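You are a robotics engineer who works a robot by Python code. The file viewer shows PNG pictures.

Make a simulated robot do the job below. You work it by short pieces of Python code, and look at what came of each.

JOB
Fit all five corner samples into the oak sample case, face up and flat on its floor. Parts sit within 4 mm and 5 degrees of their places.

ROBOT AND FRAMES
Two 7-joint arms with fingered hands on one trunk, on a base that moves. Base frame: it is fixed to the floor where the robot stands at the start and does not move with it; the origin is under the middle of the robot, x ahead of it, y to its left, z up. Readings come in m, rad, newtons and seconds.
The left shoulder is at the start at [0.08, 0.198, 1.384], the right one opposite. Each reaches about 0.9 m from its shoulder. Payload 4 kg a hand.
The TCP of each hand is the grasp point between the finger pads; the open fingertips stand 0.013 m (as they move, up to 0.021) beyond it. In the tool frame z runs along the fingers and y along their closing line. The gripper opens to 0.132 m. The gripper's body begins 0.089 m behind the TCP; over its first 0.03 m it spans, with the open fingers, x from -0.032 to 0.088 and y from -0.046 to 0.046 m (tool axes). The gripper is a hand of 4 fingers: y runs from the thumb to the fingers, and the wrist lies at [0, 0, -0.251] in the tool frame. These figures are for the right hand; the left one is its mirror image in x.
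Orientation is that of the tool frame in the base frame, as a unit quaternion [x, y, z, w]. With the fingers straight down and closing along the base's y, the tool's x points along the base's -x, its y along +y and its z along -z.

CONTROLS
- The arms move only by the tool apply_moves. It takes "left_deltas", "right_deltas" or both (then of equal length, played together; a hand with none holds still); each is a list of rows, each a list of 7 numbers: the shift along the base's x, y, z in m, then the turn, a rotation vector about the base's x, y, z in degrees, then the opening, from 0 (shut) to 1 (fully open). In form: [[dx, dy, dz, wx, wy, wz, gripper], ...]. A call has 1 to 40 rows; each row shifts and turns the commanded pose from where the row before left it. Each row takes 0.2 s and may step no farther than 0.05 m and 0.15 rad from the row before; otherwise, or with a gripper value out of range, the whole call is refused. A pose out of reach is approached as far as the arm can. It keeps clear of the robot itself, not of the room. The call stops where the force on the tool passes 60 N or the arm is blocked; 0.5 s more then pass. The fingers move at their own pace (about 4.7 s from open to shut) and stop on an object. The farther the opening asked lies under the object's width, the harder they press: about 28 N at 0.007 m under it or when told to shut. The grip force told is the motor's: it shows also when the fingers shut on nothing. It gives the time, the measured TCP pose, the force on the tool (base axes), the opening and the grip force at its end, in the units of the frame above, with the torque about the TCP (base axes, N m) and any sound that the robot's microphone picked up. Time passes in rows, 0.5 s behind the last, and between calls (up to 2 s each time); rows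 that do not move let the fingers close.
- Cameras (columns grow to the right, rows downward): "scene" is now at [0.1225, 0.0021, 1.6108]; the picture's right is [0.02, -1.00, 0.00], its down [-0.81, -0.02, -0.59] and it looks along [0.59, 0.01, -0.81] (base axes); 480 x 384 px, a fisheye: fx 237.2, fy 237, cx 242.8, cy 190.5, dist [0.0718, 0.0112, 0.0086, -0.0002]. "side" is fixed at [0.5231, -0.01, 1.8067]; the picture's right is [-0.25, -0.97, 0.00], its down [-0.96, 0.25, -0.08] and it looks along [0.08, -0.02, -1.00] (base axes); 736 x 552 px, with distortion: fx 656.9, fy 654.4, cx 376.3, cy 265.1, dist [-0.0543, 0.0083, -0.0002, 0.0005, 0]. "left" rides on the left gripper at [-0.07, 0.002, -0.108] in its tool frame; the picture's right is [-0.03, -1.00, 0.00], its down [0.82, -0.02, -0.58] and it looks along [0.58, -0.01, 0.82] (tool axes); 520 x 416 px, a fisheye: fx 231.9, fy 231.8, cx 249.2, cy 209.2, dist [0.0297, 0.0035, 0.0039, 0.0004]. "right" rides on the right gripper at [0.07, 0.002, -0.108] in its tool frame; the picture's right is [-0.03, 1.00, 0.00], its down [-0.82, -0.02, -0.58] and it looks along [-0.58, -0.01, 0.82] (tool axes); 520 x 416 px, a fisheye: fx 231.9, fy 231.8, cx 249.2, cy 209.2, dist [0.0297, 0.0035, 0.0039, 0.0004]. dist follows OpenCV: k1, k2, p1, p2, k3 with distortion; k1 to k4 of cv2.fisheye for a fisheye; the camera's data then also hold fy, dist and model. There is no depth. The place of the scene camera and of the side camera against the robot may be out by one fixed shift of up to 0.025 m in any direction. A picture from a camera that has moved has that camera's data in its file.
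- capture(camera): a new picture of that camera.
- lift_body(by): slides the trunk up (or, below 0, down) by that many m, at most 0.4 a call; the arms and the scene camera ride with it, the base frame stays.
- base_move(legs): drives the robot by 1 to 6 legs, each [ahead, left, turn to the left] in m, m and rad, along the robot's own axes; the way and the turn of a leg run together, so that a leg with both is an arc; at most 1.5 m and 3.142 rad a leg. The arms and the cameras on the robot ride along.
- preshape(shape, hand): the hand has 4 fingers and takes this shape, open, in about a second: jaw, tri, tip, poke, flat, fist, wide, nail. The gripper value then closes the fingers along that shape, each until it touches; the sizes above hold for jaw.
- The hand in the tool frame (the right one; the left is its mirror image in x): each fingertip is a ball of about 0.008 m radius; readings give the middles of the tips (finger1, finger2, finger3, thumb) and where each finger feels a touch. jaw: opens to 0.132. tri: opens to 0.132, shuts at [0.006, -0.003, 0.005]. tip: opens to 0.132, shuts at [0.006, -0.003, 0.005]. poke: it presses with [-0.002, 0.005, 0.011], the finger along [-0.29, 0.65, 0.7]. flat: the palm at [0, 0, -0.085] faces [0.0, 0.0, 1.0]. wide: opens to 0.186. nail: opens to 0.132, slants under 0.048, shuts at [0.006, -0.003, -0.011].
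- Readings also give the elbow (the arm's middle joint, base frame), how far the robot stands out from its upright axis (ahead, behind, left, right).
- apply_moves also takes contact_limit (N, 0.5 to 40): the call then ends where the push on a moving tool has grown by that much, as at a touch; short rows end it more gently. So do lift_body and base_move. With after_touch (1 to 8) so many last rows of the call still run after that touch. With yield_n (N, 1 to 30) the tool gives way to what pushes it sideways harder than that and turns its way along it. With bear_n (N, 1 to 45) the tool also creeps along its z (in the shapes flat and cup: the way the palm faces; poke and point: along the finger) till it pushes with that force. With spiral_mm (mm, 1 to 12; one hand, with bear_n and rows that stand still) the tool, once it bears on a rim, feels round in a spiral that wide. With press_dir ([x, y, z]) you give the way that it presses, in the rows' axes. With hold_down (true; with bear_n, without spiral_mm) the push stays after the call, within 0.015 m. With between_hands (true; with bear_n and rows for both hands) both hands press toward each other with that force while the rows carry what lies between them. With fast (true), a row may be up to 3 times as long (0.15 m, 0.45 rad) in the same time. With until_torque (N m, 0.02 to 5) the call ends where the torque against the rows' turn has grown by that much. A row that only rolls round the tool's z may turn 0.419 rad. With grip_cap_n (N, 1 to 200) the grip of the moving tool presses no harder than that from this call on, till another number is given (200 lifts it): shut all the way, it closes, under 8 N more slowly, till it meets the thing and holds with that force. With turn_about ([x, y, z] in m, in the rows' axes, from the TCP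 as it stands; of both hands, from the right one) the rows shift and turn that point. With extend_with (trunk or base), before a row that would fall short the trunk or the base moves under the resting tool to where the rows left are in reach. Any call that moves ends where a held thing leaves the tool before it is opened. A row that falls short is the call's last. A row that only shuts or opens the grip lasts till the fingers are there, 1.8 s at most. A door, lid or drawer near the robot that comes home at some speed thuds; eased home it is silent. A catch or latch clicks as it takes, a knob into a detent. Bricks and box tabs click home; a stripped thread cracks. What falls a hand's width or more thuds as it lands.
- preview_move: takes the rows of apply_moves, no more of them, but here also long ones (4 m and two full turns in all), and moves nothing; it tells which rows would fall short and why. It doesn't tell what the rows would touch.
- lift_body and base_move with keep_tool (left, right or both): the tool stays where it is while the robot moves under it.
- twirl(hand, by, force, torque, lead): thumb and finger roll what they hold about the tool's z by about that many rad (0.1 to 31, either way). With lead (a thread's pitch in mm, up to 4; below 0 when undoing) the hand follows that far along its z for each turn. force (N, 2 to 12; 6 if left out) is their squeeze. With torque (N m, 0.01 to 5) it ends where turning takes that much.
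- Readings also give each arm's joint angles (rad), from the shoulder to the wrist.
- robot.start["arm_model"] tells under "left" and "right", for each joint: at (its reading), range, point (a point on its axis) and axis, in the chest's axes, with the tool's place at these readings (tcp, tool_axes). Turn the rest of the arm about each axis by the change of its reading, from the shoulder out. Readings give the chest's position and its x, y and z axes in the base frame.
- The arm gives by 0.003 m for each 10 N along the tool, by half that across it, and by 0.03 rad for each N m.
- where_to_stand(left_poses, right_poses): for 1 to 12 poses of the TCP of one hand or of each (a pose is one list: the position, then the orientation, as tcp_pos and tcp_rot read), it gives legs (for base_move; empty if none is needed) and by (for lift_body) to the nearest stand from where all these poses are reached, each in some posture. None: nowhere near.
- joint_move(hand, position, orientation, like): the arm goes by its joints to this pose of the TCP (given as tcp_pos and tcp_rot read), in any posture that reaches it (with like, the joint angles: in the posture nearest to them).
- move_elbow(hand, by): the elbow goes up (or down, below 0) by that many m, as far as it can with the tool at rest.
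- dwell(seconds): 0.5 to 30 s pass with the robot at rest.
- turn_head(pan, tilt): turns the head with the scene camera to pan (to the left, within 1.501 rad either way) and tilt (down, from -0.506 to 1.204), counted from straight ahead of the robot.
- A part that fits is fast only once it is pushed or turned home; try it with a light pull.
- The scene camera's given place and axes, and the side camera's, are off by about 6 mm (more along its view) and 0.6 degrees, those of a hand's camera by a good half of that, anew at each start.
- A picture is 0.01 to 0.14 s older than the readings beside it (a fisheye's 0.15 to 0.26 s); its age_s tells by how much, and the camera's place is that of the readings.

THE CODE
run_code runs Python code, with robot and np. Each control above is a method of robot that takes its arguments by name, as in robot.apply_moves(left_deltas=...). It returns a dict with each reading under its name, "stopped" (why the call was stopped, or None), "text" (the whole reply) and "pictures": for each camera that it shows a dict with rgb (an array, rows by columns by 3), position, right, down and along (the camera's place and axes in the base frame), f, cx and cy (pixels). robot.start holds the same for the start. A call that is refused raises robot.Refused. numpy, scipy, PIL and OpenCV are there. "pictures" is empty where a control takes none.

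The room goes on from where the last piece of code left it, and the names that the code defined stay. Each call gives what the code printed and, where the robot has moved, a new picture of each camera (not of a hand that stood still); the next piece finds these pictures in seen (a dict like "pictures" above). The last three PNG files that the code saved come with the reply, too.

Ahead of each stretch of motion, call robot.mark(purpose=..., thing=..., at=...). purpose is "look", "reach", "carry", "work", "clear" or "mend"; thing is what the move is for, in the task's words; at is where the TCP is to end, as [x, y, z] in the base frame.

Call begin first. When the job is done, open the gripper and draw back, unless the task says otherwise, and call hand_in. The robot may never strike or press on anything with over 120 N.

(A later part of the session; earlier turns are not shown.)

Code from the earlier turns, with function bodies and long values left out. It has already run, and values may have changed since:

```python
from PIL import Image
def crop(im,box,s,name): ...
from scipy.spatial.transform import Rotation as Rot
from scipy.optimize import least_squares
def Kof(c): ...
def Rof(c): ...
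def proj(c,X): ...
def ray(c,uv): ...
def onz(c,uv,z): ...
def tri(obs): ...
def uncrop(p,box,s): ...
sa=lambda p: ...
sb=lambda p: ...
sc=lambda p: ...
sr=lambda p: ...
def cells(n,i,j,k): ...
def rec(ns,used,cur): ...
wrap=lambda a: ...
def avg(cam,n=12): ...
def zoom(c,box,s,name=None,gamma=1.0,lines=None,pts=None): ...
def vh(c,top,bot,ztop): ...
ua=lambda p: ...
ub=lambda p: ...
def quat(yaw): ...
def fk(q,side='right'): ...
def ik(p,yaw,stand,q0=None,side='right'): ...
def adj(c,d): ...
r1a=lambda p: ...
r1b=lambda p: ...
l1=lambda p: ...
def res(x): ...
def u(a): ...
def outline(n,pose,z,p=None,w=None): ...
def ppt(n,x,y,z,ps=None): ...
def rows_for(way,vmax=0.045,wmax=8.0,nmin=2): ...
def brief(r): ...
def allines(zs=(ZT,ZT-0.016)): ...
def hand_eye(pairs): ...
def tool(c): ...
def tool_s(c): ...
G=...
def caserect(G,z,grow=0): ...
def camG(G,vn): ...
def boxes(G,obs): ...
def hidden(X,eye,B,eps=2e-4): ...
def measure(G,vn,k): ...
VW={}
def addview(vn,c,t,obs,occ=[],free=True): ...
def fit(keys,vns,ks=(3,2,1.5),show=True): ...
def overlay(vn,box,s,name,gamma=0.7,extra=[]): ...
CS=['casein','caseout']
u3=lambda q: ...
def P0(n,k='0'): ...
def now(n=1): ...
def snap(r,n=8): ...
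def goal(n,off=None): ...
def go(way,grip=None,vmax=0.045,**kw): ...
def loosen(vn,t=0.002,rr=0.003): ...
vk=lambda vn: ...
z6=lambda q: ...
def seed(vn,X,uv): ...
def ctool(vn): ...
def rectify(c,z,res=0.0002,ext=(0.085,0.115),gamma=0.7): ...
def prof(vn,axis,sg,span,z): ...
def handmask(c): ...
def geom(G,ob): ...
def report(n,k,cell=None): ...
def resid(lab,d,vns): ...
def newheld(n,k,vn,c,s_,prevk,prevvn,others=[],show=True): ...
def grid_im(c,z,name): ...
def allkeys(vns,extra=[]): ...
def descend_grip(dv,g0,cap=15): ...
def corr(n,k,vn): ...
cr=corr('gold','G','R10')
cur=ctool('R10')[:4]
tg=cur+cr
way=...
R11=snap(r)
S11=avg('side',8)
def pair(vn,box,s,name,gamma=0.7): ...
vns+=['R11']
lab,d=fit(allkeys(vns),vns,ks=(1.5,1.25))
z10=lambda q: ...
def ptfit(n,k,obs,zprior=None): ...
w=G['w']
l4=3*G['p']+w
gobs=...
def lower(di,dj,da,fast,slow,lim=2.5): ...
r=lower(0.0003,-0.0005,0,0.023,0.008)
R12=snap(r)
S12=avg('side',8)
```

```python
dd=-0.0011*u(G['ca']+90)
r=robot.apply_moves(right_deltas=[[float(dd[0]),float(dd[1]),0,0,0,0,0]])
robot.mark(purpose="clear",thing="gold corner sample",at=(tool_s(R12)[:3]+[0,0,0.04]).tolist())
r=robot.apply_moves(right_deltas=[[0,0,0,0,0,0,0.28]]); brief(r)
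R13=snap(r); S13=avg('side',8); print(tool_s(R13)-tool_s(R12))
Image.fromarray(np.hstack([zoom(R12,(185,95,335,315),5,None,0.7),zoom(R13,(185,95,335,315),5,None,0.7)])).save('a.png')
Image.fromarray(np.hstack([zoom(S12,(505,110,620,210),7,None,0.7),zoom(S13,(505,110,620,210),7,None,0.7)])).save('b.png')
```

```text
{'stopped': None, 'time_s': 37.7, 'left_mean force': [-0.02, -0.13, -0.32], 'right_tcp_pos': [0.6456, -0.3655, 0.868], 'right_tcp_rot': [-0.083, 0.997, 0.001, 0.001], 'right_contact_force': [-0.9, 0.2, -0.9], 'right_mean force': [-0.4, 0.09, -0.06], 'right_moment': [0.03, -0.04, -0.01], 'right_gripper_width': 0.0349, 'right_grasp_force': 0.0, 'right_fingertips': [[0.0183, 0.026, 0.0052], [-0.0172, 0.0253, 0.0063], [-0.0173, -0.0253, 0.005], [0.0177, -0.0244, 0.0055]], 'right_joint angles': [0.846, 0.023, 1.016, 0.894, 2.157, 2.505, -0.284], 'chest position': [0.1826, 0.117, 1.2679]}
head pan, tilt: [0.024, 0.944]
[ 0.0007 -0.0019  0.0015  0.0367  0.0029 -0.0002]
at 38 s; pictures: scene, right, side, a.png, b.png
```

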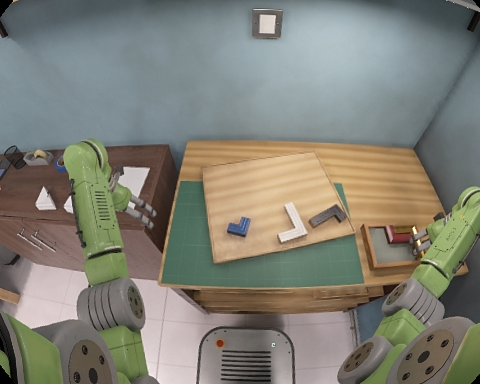

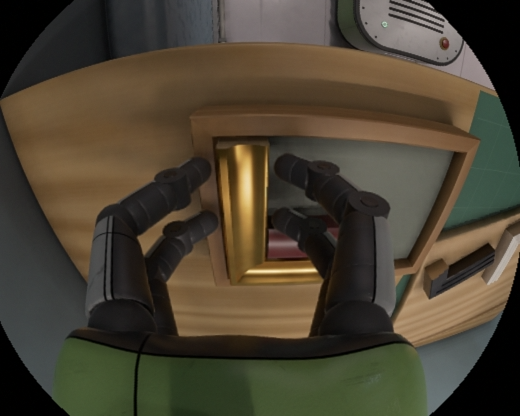

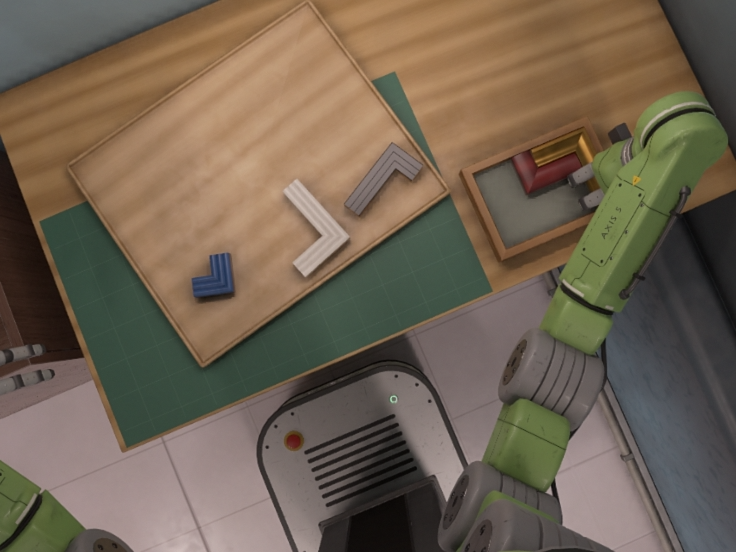

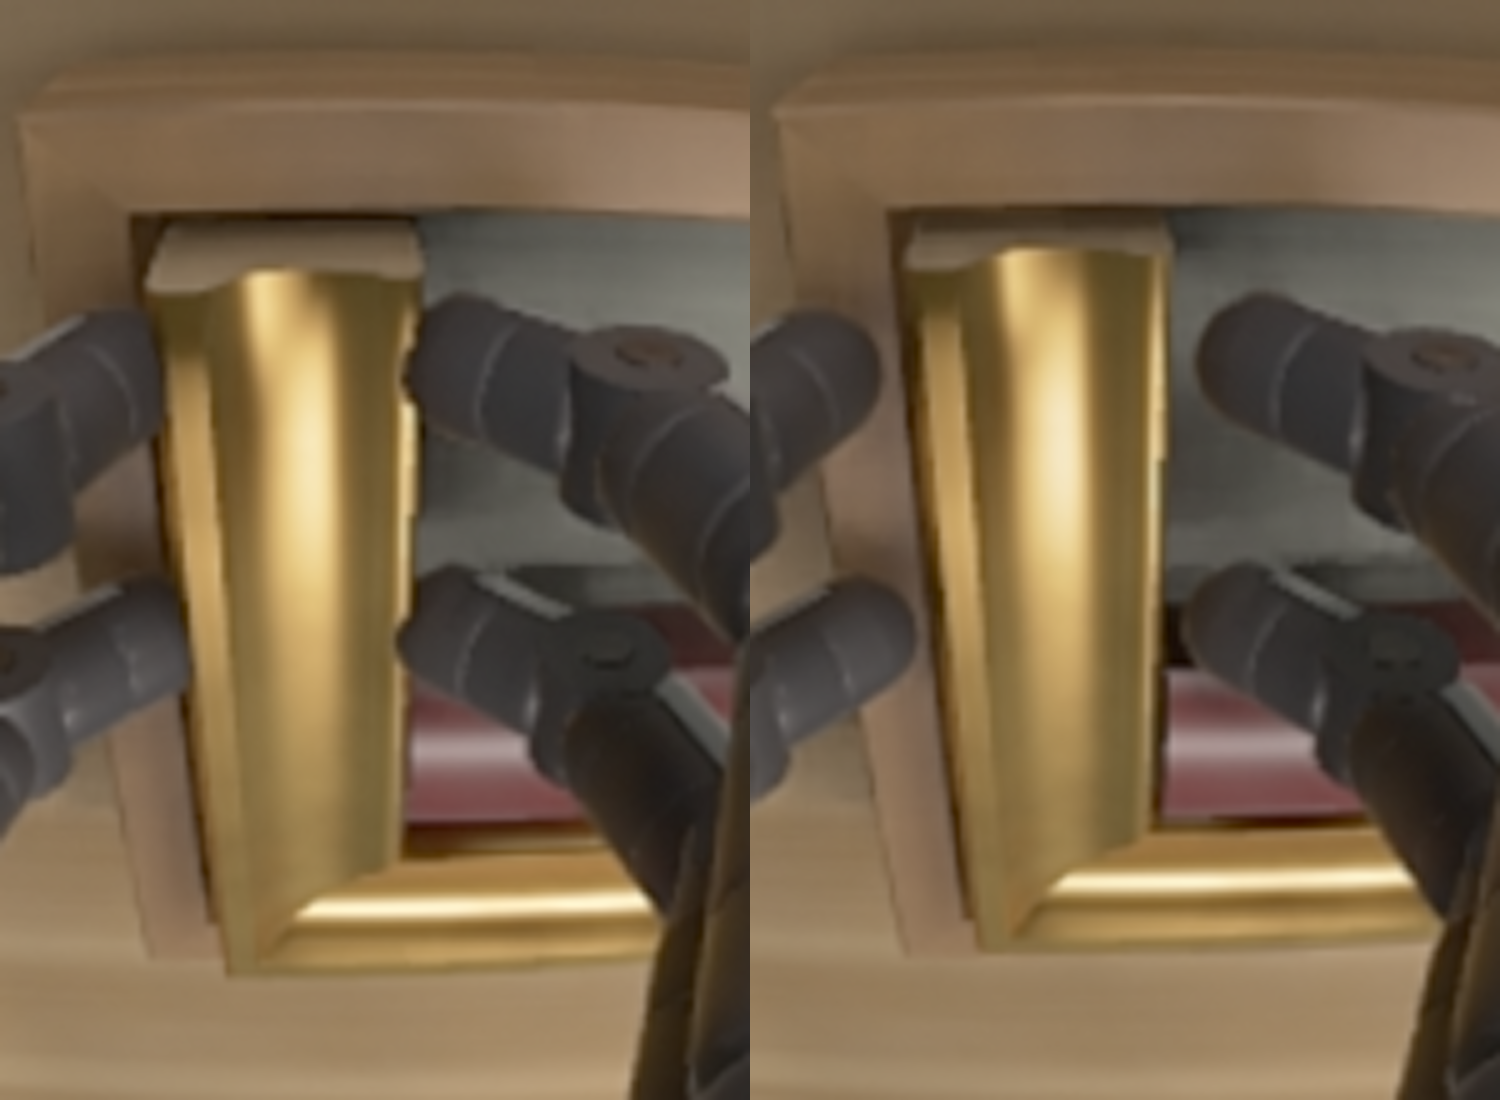

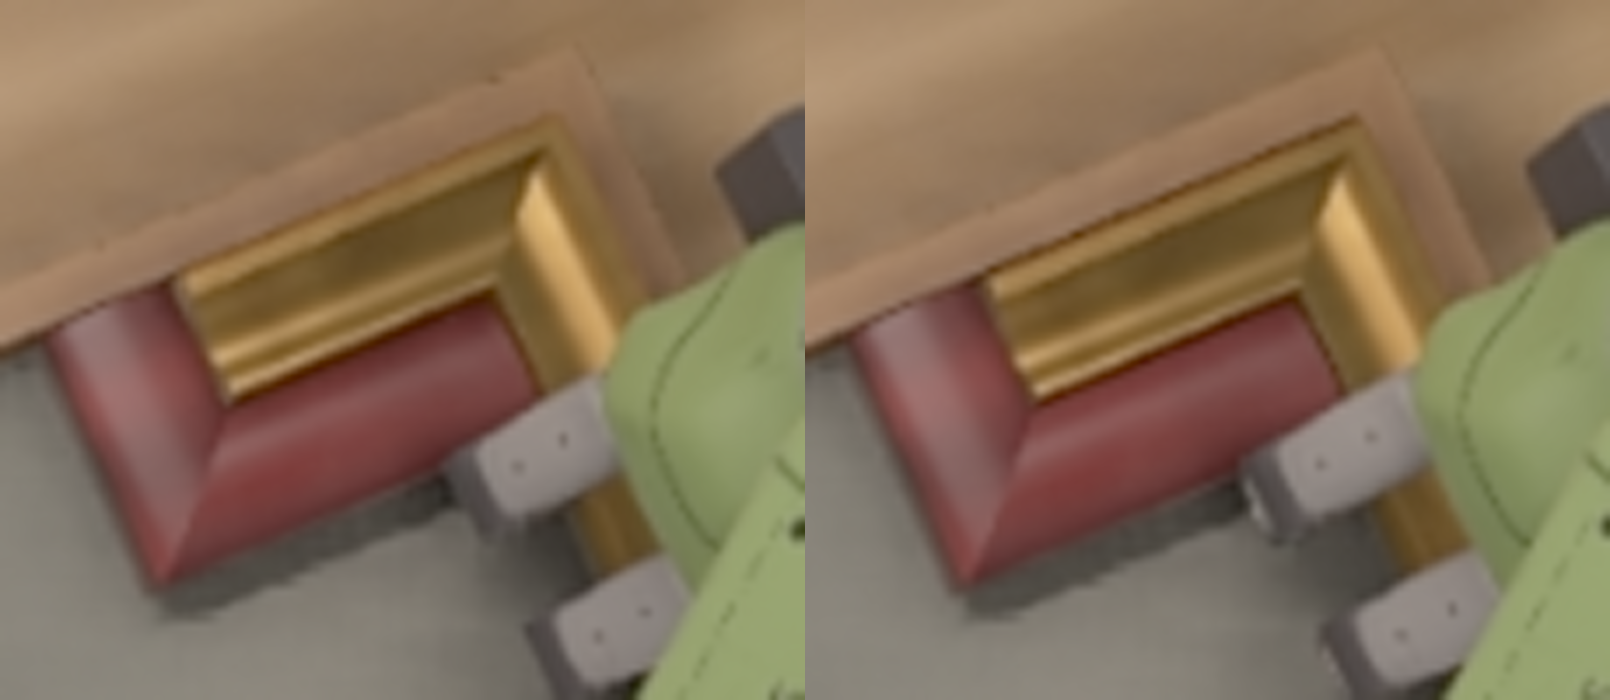

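```python
cur=(tool_s(R13)+tool_s(R12))/2
p=ppt('white',0.066,G['w']/2,G['z0']+0.0208,P0('white')); y=P0('white')[2]
robot.mark(purpose="reach",thing="white corner sample",at=p.tolist())
way=[[*cur[:4],0.28],[cur[0],cur[1],0.90,cur[3],0.28],[0.675,-0.15,0.915,(cur[3]+y)/2,0.34],[p[0],p[1],p[2]+0.028,y,0.34]]
r=go(way); R14=snap(r); S14=avg('side',10); print(tool_s(R14))
G['goldF_x'],G['goldF_y'],G['goldF_a']=goal('gold')
addview('R14',R14,'right',['white0','gray0','blue0']); loosen('R14',0.0015)
addview('S14',S14,'side',CS+['redF','goldF'])
fit(vk('R14'),['R14'],ks=(5,3,1.5),show=False); print(ctool('R14')-tool_s(R14))
vns+=['R14']; lab,d=fit(allkeys(vns),vns,ks=(1.5,1.25))
p=ppt('white',0.066,G['w']/2,G['z0']+0.0208,P0('white')); y=P0('white')[2]; print(np.r_[p,y]-ctool('R14')[:4])
overlay('R14',(20,40,500,300),3,'a.png'); grid_im(camG(G,'S14'),G['zf']+0.019,'c.png')
```

```text
15 rows
{'stopped': None, 'time_s': 41.9, 'right_tcp_pos': [0.7142, 0.0545, 0.8739], 'right_tcp_rot': [-0.236, 0.972, -0.001, 0.0], 'right_contact_force': [0.3, 0.0, 0.4], 'right_moment': [0.0, -0.02, -0.01], 'right_gripper_width': 0.0444, 'right_grasp_force': 0.1, 'right_fingertips': [[0.0177, 0.0301, 0.005], [-0.018, 0.0293, 0.0057], [-0.018, -0.0297, 0.0046], [0.0181, -0.03, 0.0047]], 'right_joint angles': [-0.131, -0.017, 0.916, 1.131, 1.95, 2.745, 0.18], 'chest position': [0.183, 0.1184, 1.27]}
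head pan, tilt: [0.024, 0.944]
[ 0.7143  0.0539  0.8751 27.3475 -0.0004 -0.0028]
[-0.0016 -0.0003 -0.0016 -0.2032 -0.0012  0.0013]
n 5785 median abs 0.133
{'p': (0.0302, 0.0001), 'w': (0.0287, 0.0001), 'z0': (0.8271, 0.0011), 'cx': (0.6595, 0.0003), 'cy': (-0.2865, 0.0003), 'ca': (8.7551, 0.0883), 'ci': (0.1242, 0.0002), 'cj': (0.1836, 0.0004), 'ct': (0.0113, 0.0001), 'zr': (0.8548, 0.0011), 'zf': (0.843, 0.0011), 'ztab': (0.8232, 0.0012), 'h_gold': (0.0192, 0.0001), 'h_white': (0.0187, 0.0002), 'h_gray': (0.0196, 0.0002), 'h_red': (0.0154, 0.0003), 'h_blue': (0.0184, 0.0002), 'gold0_x': (0.8763, 0.0007), 'gold0_y': (0.1191, 0.0006), 'gold0_a': (-68.6924, 0.1407), 'white0_x': (0.6613, 0.0005), 'white0_y': (0.0107, 0.0004), 'white0_a': (27.5596, 0.1162), 'gray0_x': (0.7853, 0.0005), 'gray0_y': (-0.0858, 0.0004), 'gray0_a': (128.0902, 0.1681), 'red0_x': (0.7781, 0.0008), 'red0_y': (0.2911, 0.0007), 'red0_a': (-138.3843, 0.153), 'blue0_x': (0.6257, 0.0006), 'blue0_y': (0.1977, 0.0006), 'blue0_a': (-6.5885, 0.1573), 'side0': (-0.0058, 0.003), 'side1': (-0.0077, 0.0033), 'side2': (-0.0014, 0.0014), 'side3': (0.0036, 0.0033), 'side4': (-0.0094, 0.0029), 'side5': (-0.0014, 0.0013), 'right0': (0.0034, 0.0004), 'right1': (0.0003, 0.0004), 'right2': (-0.0028, 0.0009), 'right3': (0.0002, 0.0013), 'right4': (0.0002, 0.0013), 'right5': (0.0016, 0.0015)}
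[ 0.0001  0.0001 -0.026   0.3727]
at 42 s; pictures: scene, right, side, a.png, c.png
```

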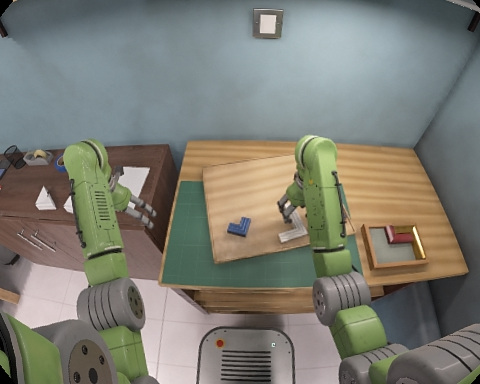

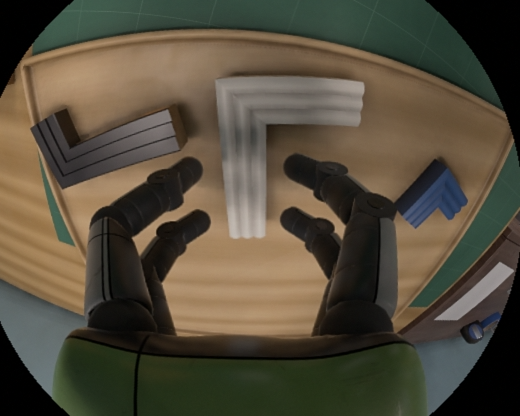

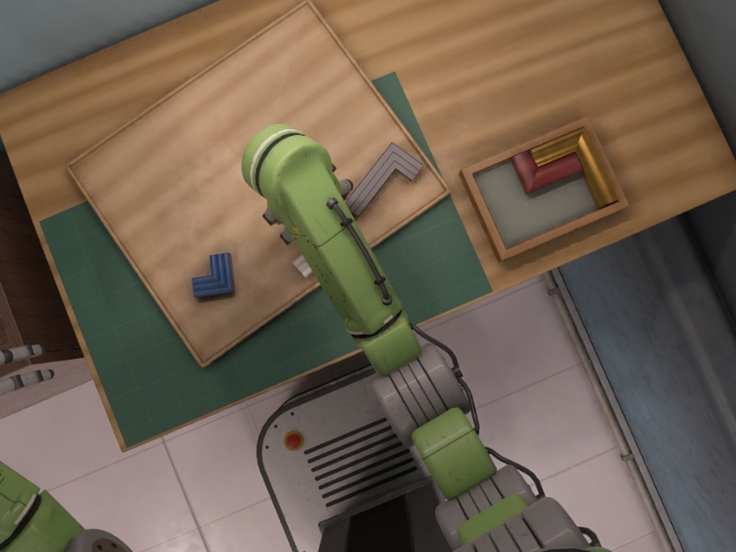

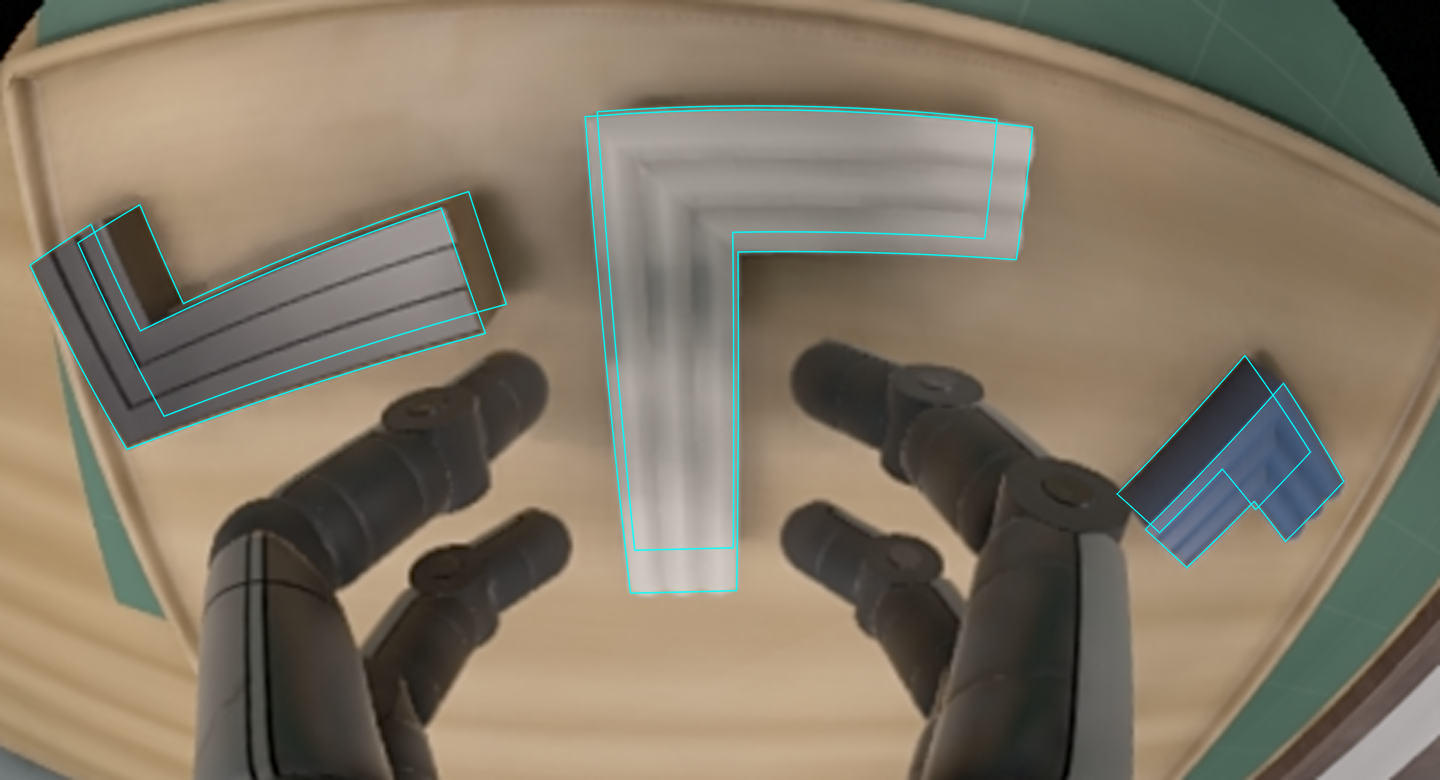

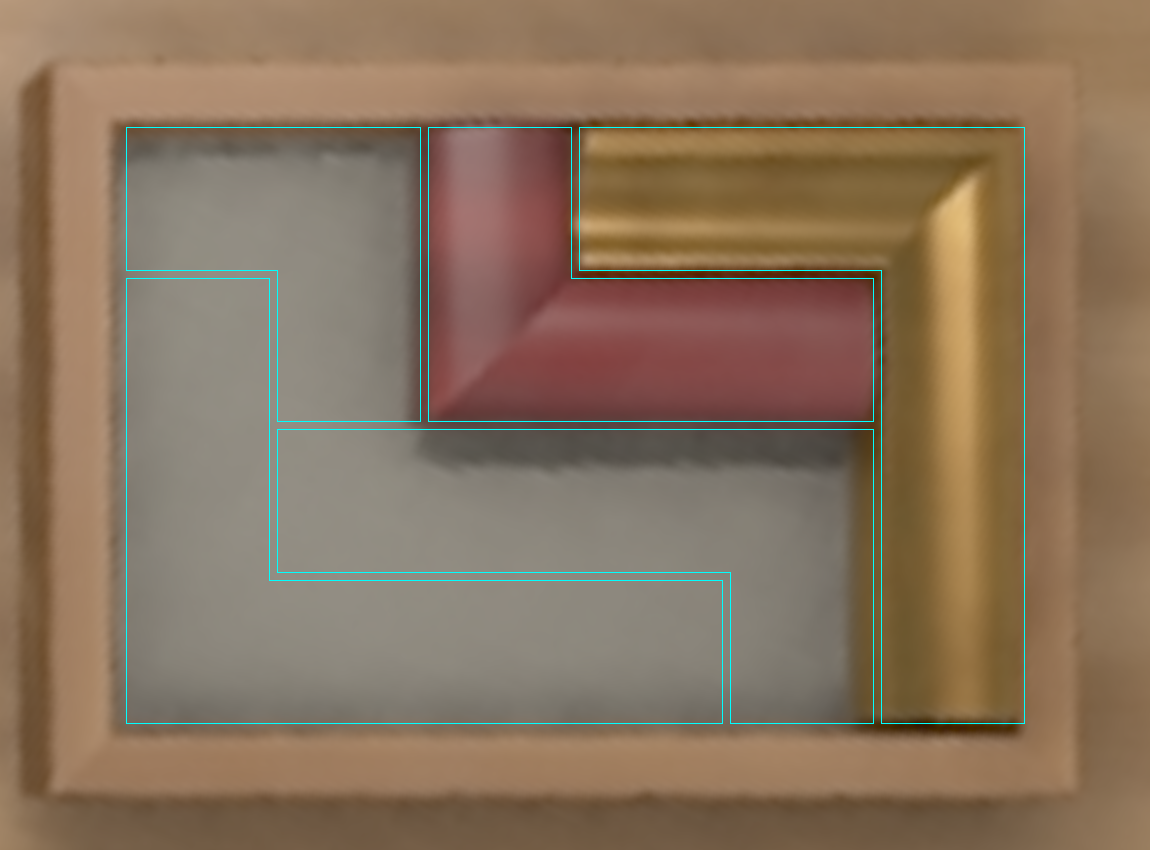

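```python
p=ppt('white',0.085,G['w']/2,G['z0']+0.0203,P0('white'))
robot.mark(purpose="reach",thing="white corner sample",at=p.tolist())
dv=np.r_[p,y]-ctool('R14')[:4]
R_=rows_for([[0,0,0,0,0.31],[dv[0]*.9,dv[1]*.9,dv[2]*0.35,dv[3],0.31],[*dv,0.31]],vmax=0.013)+[[0,0,0,0,0,0,0.0]]*2
print(np.cumsum(np.array(R_)[:,:3],0))
r=robot.apply_moves(right_deltas=R_,grip_cap_n=15); brief(r)
R15=snap(r); print(tool_s(R15))
def gripview(n,vn,c,prev,others):
    for a,v in zip('xya',P0(n)): G[n+'G_'+a]=v
    addview(vn,c,'right',[n+'G']+others); loosen(vn,0.0015)
    fit(vk(vn)+[n+'G_'+a for a in 'xya'],[vn],ks=(5,3,1.5)); print('tcp over bottom',ctool(vn)[2]-G['z0'],ctool(vn)-tool_s(c))
gripview('white','R15',R15,'R14',['gray0','blue0'])
overlay('R15',(0,50,500,300),3,'a.png')
```

```text
[[ 0.0067  0.0035 -0.0019]
 [ 0.015   0.0078 -0.0086]
 [ 0.0167  0.0087 -0.0193]
 [ 0.017   0.0088 -0.0265]
 [ 0.017   0.0088 -0.0265]
 [ 0.017   0.0088 -0.0265]]
{'stopped': None, 'time_s': 44.5, 'left_mean force': [0.14, 0.03, 0.27], 'right_tcp_pos': [0.7301, 0.0626, 0.8477], 'right_tcp_rot': [-0.24, 0.971, -0.003, 0.0], 'right_contact_force': [-0.5, -0.5, 0.0], 'right_mean force': [0.1, -0.03, 0.24], 'right_moment': [-0.01, -0.01, 0.03], 'right_gripper_width': 0.0254, 'right_grasp_force': 15.3, 'right_fingertips': [[0.0182, 0.02, 0.0049], [-0.0179, 0.0197, 0.0046], [-0.0182, -0.0192, 0.0048], [0.0181, -0.0194, 0.0047]], 'right_touch': [[0.0177, 0.0143, 0.0061], [-0.0184, 0.0138, 0.0045], [-0.0185, -0.0138, 0.0038], [0.018, -0.0142, 0.0049]], 'right_joint angles': [-0.141, 0.082, 0.768, 1.114, 2.1, 2.569, 0.33], 'chest position': [0.1839, 0.1178, 1.2689]}
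head pan, tilt: [0.024, 0.944]
[ 0.7299  0.0626  0.8487 27.7379 -0.0001 -0.0034]
n 571 median abs 0.132
{'whiteG_x': (0.6614, 0.0001), 'whiteG_y': (0.011, 0.0002), 'whiteG_a': (27.3905, 0.0839)}
tcp over bottom 0.020488628963663325 [ 0.0003  0.     -0.0011 -0.032  -0.0004  0.0003]
at 45 s; pictures: scene, right, side, a.png
```

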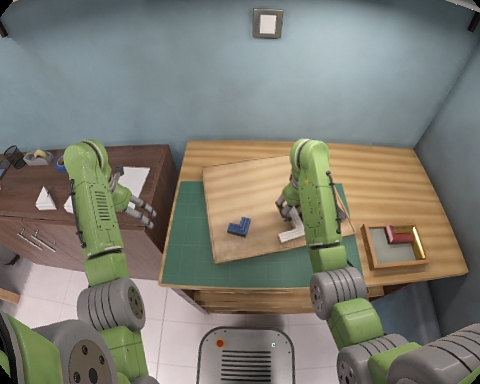

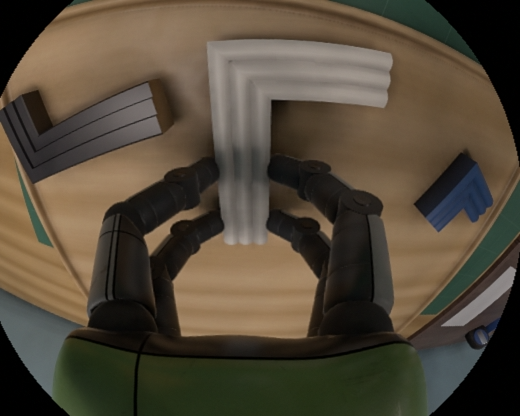

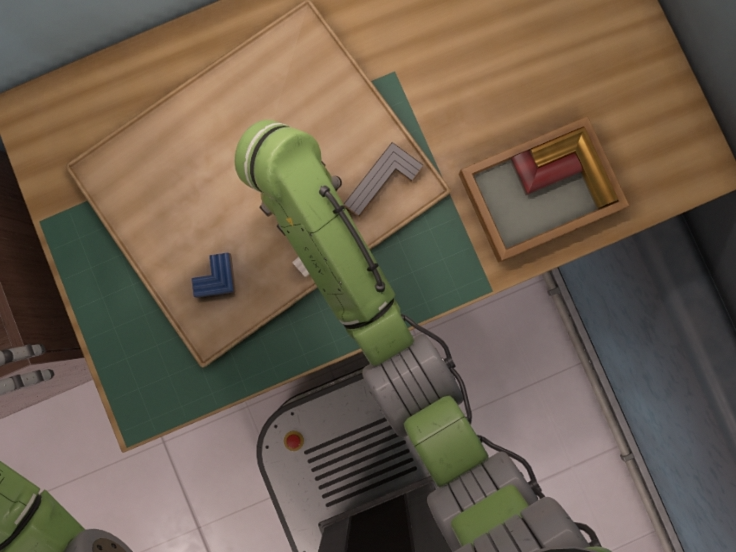

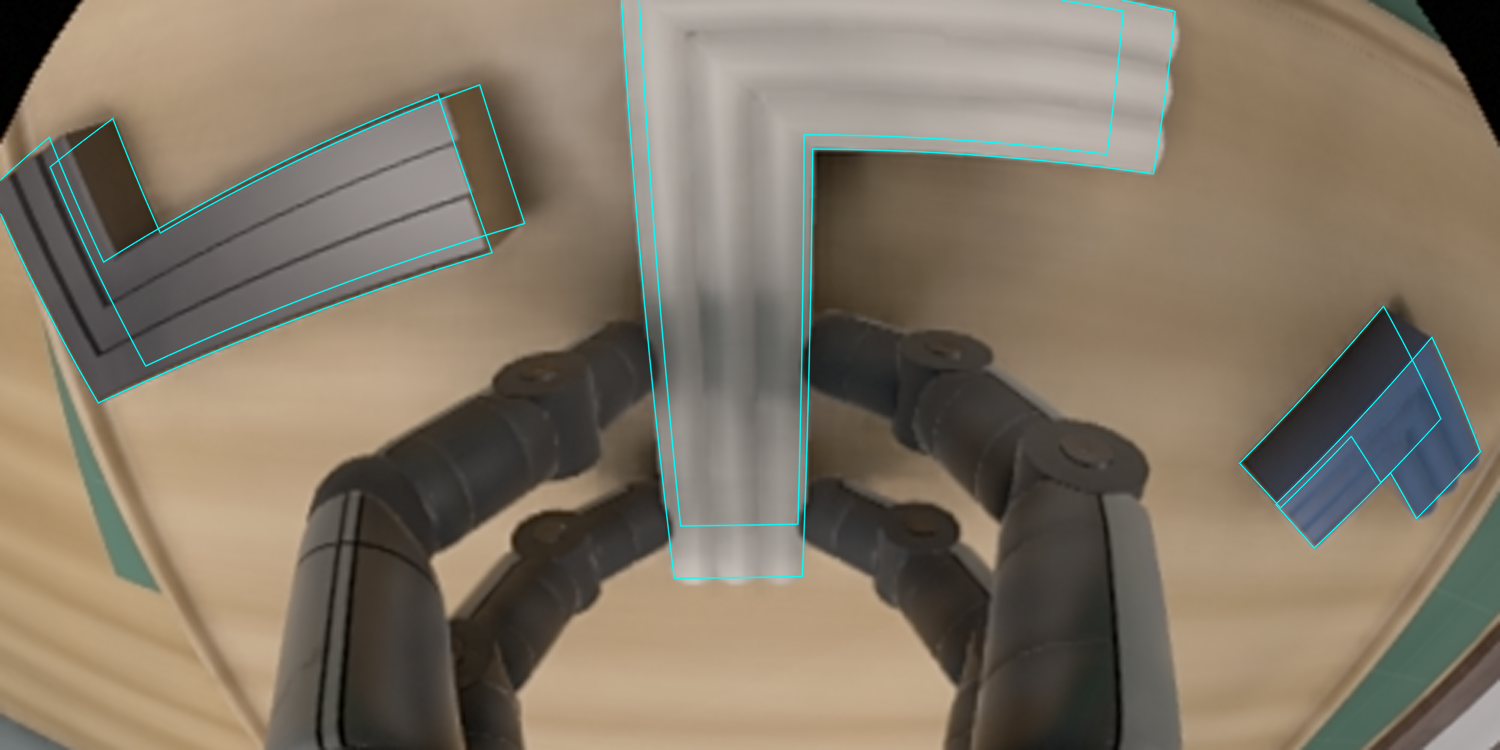

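```python
cr=corr('white','G','R15'); cur=ctool('R15')[:4]; tg=cur+cr; print(cr,tg)
robot.mark(purpose="carry",thing="white corner sample",at=(tg[:3]+[0,0,0.004]).tolist())
way=[[*cur,0],[cur[0]-0.002,cur[1]-0.002,0.887,cur[3],0],[0.665,-0.13,0.915,(cur[3]+tg[3])/2,0],[tg[0],tg[1],tg[2]+0.028,tg[3],0]]
r=go(way,0.0); R16=snap(r); S16=avg('side',8); print(tool_s(R16))
def heldfit(n,k,vn,c,s_,pk,pv,placed,ks=(4,2,1.25)):
    newheld(n,k,vn,c,s_,pk,pv); R='R'+vn
    VW[R]['obs']=[n+k]; VW[R]['occ']=placed+CS; VW['S'+vn]['occ']=placed
    # sample stays where it was in the hand
    t0,R0_=tool(adj(VW[pv]['c'],np.array([G[q] for q in vk(pv)]))); ps=P0(n,pk); loc=R0_.T@(np.array([ps[0],ps[1],G.get(n+pk+'_z',G['z0'])])-t0); da=ps[2]-ctool(pv)[3]
    def ride():
        t,Rm=tool(adj(c,np.array([G[q] for q in vk(R)]))); X=t+Rm@loc; G[n+k+'_x'],G[n+k+'_y'],G[n+k+'_z']=X; G[n+k+'_a']=ctool(R)[3]+da
    ride(); VW[R]['obs']=CS+placed; VW[R]['occ']=[n+k]
    for k_ in ks: lab,d=fit(vk(R),[R],ks=(k_,),show=False); ride()
    resid(lab,d,[R]); print('view shift',ctool(R)-tool_s(c)); report(n,k)
    VW[R]['obs']=[n+k]; VW[R]['occ']=CS+placed
    lab,d=fit([n+k+'_'+a for a in 'xyaz'],[R],ks=(2,1.25),show=False); resid(lab,d,[R]); report(n,k)
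heldfit('white','H','16',R16,S16,'G','R15',['redF','goldF'])
overlay('R16',(180,20,440,300),4,'a.png'); pair('S16',(455,150,585,270),6,'b.png')
```

```text
[  -0.1168   -0.3508    0.0159 -108.6353] [  0.6134  -0.2881   0.8635 -80.9294]
21 rows
{'stopped': None, 'time_s': 50.1, 'right_tcp_pos': [0.6143, -0.2865, 0.8929], 'right_tcp_rot': [0.648, 0.761, 0.0, -0.003], 'right_contact_force': [-0.9, 0.1, -0.8], 'right_moment': [-0.03, 0.01, -0.03], 'right_gripper_width': 0.0254, 'right_grasp_force': 14.9, 'right_fingertips': [[0.0182, 0.02, 0.0049], [-0.0179, 0.0197, 0.0046], [-0.0182, -0.0192, 0.0048], [0.0181, -0.0194, 0.0047]], 'right_touch': [[0.0179, 0.0157, 0.0052], [-0.0179, 0.0151, 0.0052], [-0.0177, -0.014, 0.005], [0.0181, -0.0145, 0.0051]], 'right_joint angles': [0.744, -0.288, 1.199, 1.148, 1.829, 2.88, 1.068], 'chest position': [0.1821, 0.1174, 1.2688]}
head pan, tilt: [0.024, 0.944]
[  0.6125  -0.2897   0.8932 -80.7972  -0.006    0.0048]
('R16', 'casein', 1, 0, 35) -0.07; ('R16', 'casein', 1, 1, 10) 0.35; ('R16', 'casein', 2, 0, 6) 1.0; ('R16', 'casein', 3, 0, 3) 0.38; ('R16', 'caseout', 0, 0, 10) 1.54; ('R16', 'caseout', 1, 0, 33) 0.01; ('R16', 'caseout', 2, 0, 88) -0.0; ('R16', 'caseout', 3, 0, 62) 0.0; ('R16', 'redF', 5, 0, 36) 0.12; ('R16', 'redF', 5, 1, 33) -0.22; ('R16', 'goldF', 0, 0, 5) 0.33; ('R16', 'goldF', 2, 0, 4) 1.43; 
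view shift [ 0.0003  0.0031 -0.0008 -0.0572  0.0003 -0.0004]
whiteH {'corner': (-0.88, 2.06), 'long': (-0.74, 2.06), 'short': (-0.88, 2.16)} angle 0.08 over floor 29.2
('R16', 'whiteH', 0, 0, 56) -0.08; ('R16', 'whiteH', 1, 0, 14) -0.79; ('R16', 'whiteH', 2, 0, 30) -0.1; ('R16', 'whiteH', 3, 0, 57) 0.1; ('R16', 'whiteH', 4, 0, 4) 0.09; ('R16', 'whiteH', 5, 0, 93) 0.04; 
whiteH {'corner': (-0.81, 2.0), 'long': (-0.61, 2.0), 'short': (-0.81, 2.15)} angle 0.11 over floor 29.5
at 50 s; pictures: scene, right, side, a.png, b.png
```

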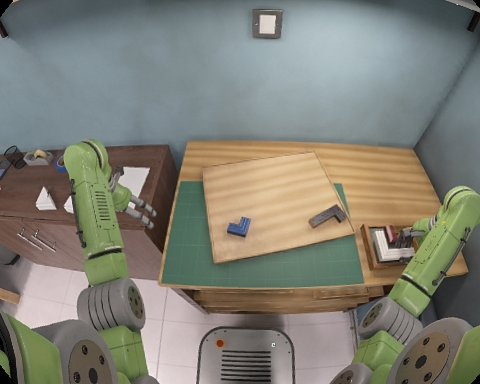

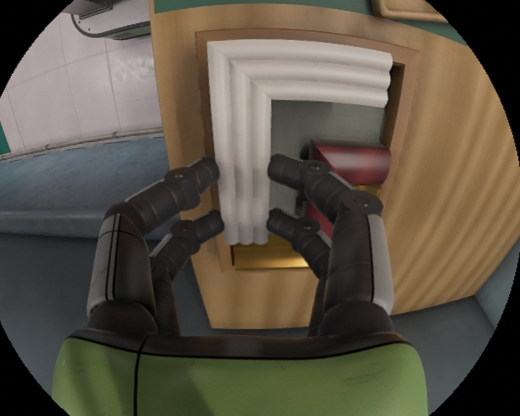

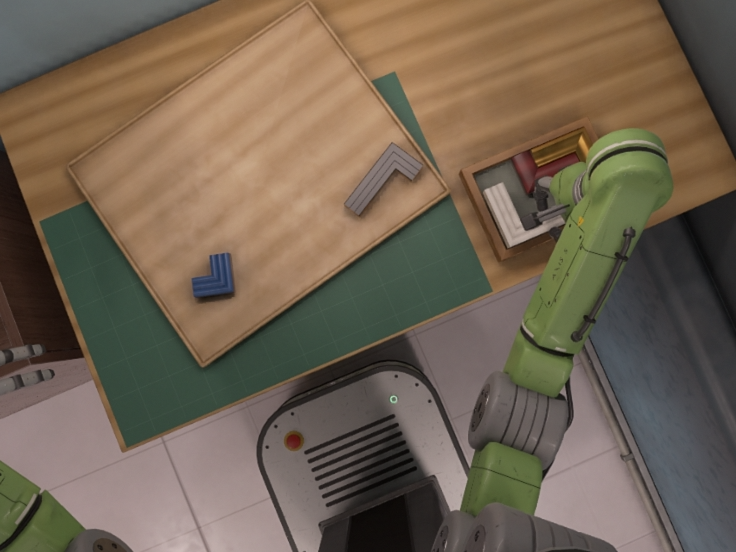

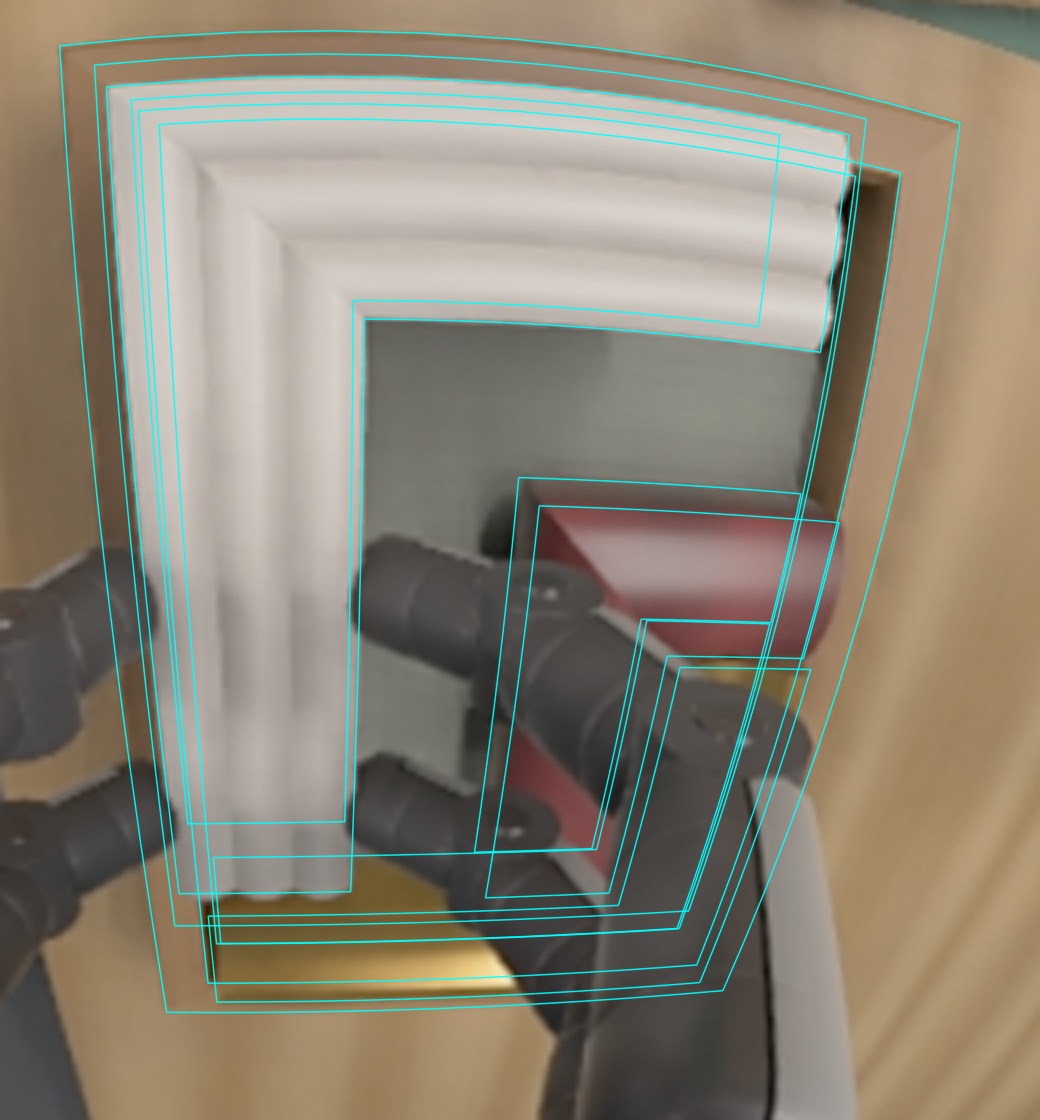

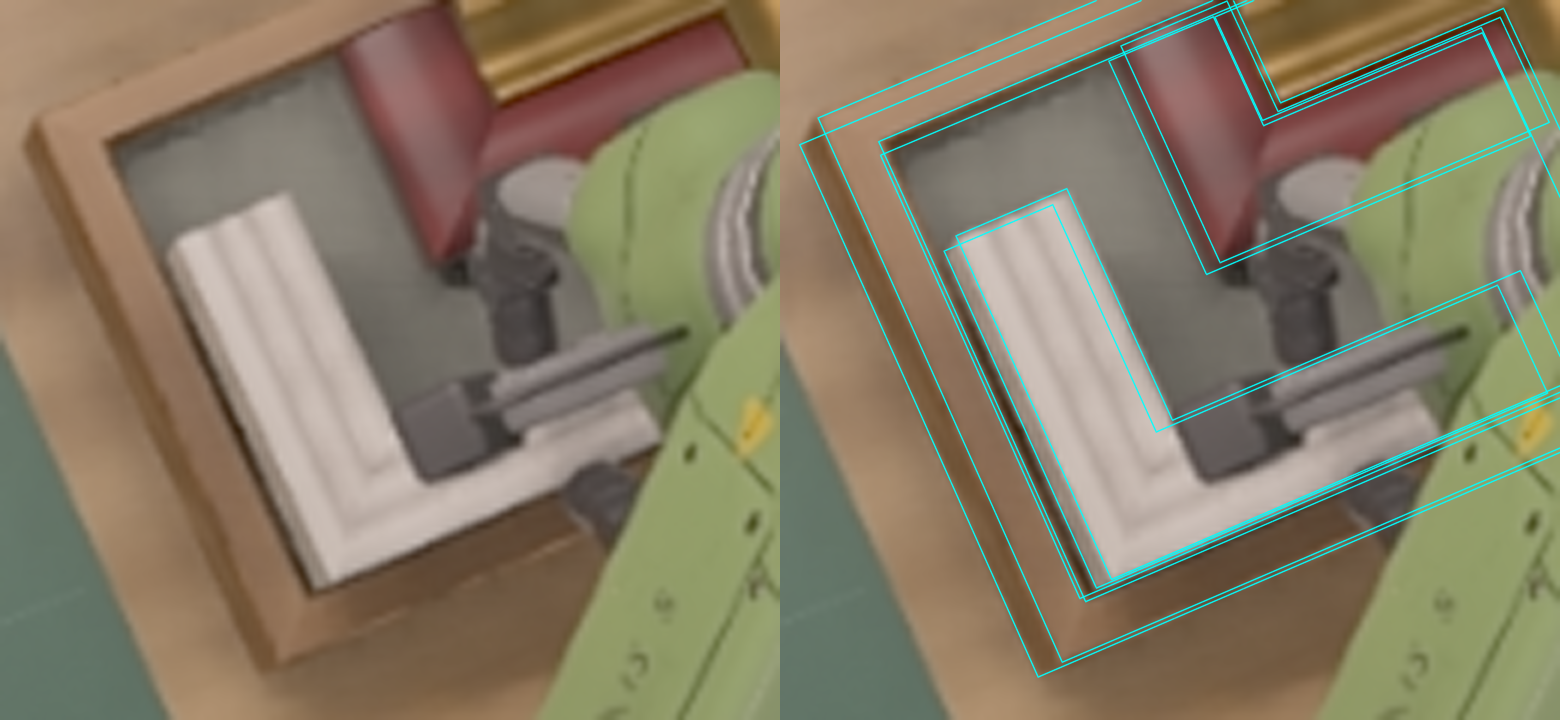

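```python
r=lower(0.0007,-0.0014,-0.05,0.020,0.008)
R17=snap(r); S17=avg('side',8); print(tool_s(R17)-tool_s(R16))
heldfit('white','J','17',R17,S17,'H','R16',['redF','goldF'])
def sidefit(n,k,vn):
    keep={q:G[q] for q in G if q.startswith(n+k+'_')}
    fit([n+k+'_'+a for a in 'xya'],[vn],ks=(1.5,1.25),show=False); print('side only:',end=' '); report(n,k); G.update(keep)
sidefit('white','J','S17')
pair('R17',(180,10,440,300),3,'a.png'); pair('S17',(455,150,585,270),6,'b.png')
```

```text
{'stopped': "stopped in row 10 (right hand): the force on the tool changed by as much as was asked; the commanded pose now lies on the row's line, as far along as the tool got", 'time_s': 52.6, 'right_tcp_pos': [0.6136, -0.2894, 0.8701], 'right_tcp_rot': [0.648, 0.761, 0.001, -0.003], 'right_contact_force': [-0.2, -1.2, -0.5], 'right_moment': [-0.07, -0.01, -0.03], 'right_gripper_width': 0.0253, 'right_grasp_force': 15.2, 'right_fingertips': [[0.0182, 0.02, 0.0049], [-0.0179, 0.0197, 0.0046], [-0.0182, -0.0192, 0.0048], [0.0181, -0.0194, 0.0047]], 'right_touch': [[0.0176, 0.0154, 0.0052], [-0.0184, 0.0134, 0.0058], [-0.0181, -0.0138, 0.0051], [0.0178, -0.0146, 0.0048]], 'right_joint angles': [0.747, -0.298, 1.168, 1.122, 2.028, 2.66, 1.265], 'chest position': [0.1828, 0.1175, 1.273]}
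stopped in row 10 (right hand): the force on the tool changed by as much as was asked; the commanded pose now lies on the row's line, as far along as the tool got
[ 0.0008 -0.0025 -0.0228  0.0112  0.0002  0.0014]
('R17', 'casein', 1, 0, 39) -0.09; ('R17', 'casein', 1, 1, 10) 0.41; ('R17', 'casein', 2, 1, 10) -0.15; ('R17', 'casein', 3, 0, 16) 0.11; ('R17', 'casein', 3, 1, 3) 0.02; ('R17', 'caseout', 0, 0, 2) -0.19; ('R17', 'caseout', 1, 0, 28) 0.15; ('R17', 'caseout', 3, 0, 73) -0.06; ('R17', 'goldF', 2, 0, 12) -0.39; 
view shift [0.0003 0.0008 0.0001 0.0222 0.0025 0.0024]
whiteJ {'corner': (-0.77, -2.84), 'long': (-0.4, -2.84), 'short': (-0.77, -2.58)} angle 0.2 over floor 7.9
('R17', 'whiteJ', 0, 0, 55) 0.03; ('R17', 'whiteJ', 1, 0, 18) -0.06; ('R17', 'whiteJ', 2, 0, 31) 0.12; ('R17', 'whiteJ', 3, 0, 57) 0.02; ('R17', 'whiteJ', 4, 0, 25) -0.06; 
whiteJ {'corner': (-0.61, -2.81), 'long': (-0.56, -2.81), 'short': (-0.61, -2.77)} angle 0.03 over floor 8.7
side only: whiteJ {'corner': (-1.03, -3.85), 'long': (-1.11, -3.85), 'short': (-1.03, -3.91)} angle -0.05 over floor 8.7
at 53 s; pictures: scene, right, side, a.png, b.png
```

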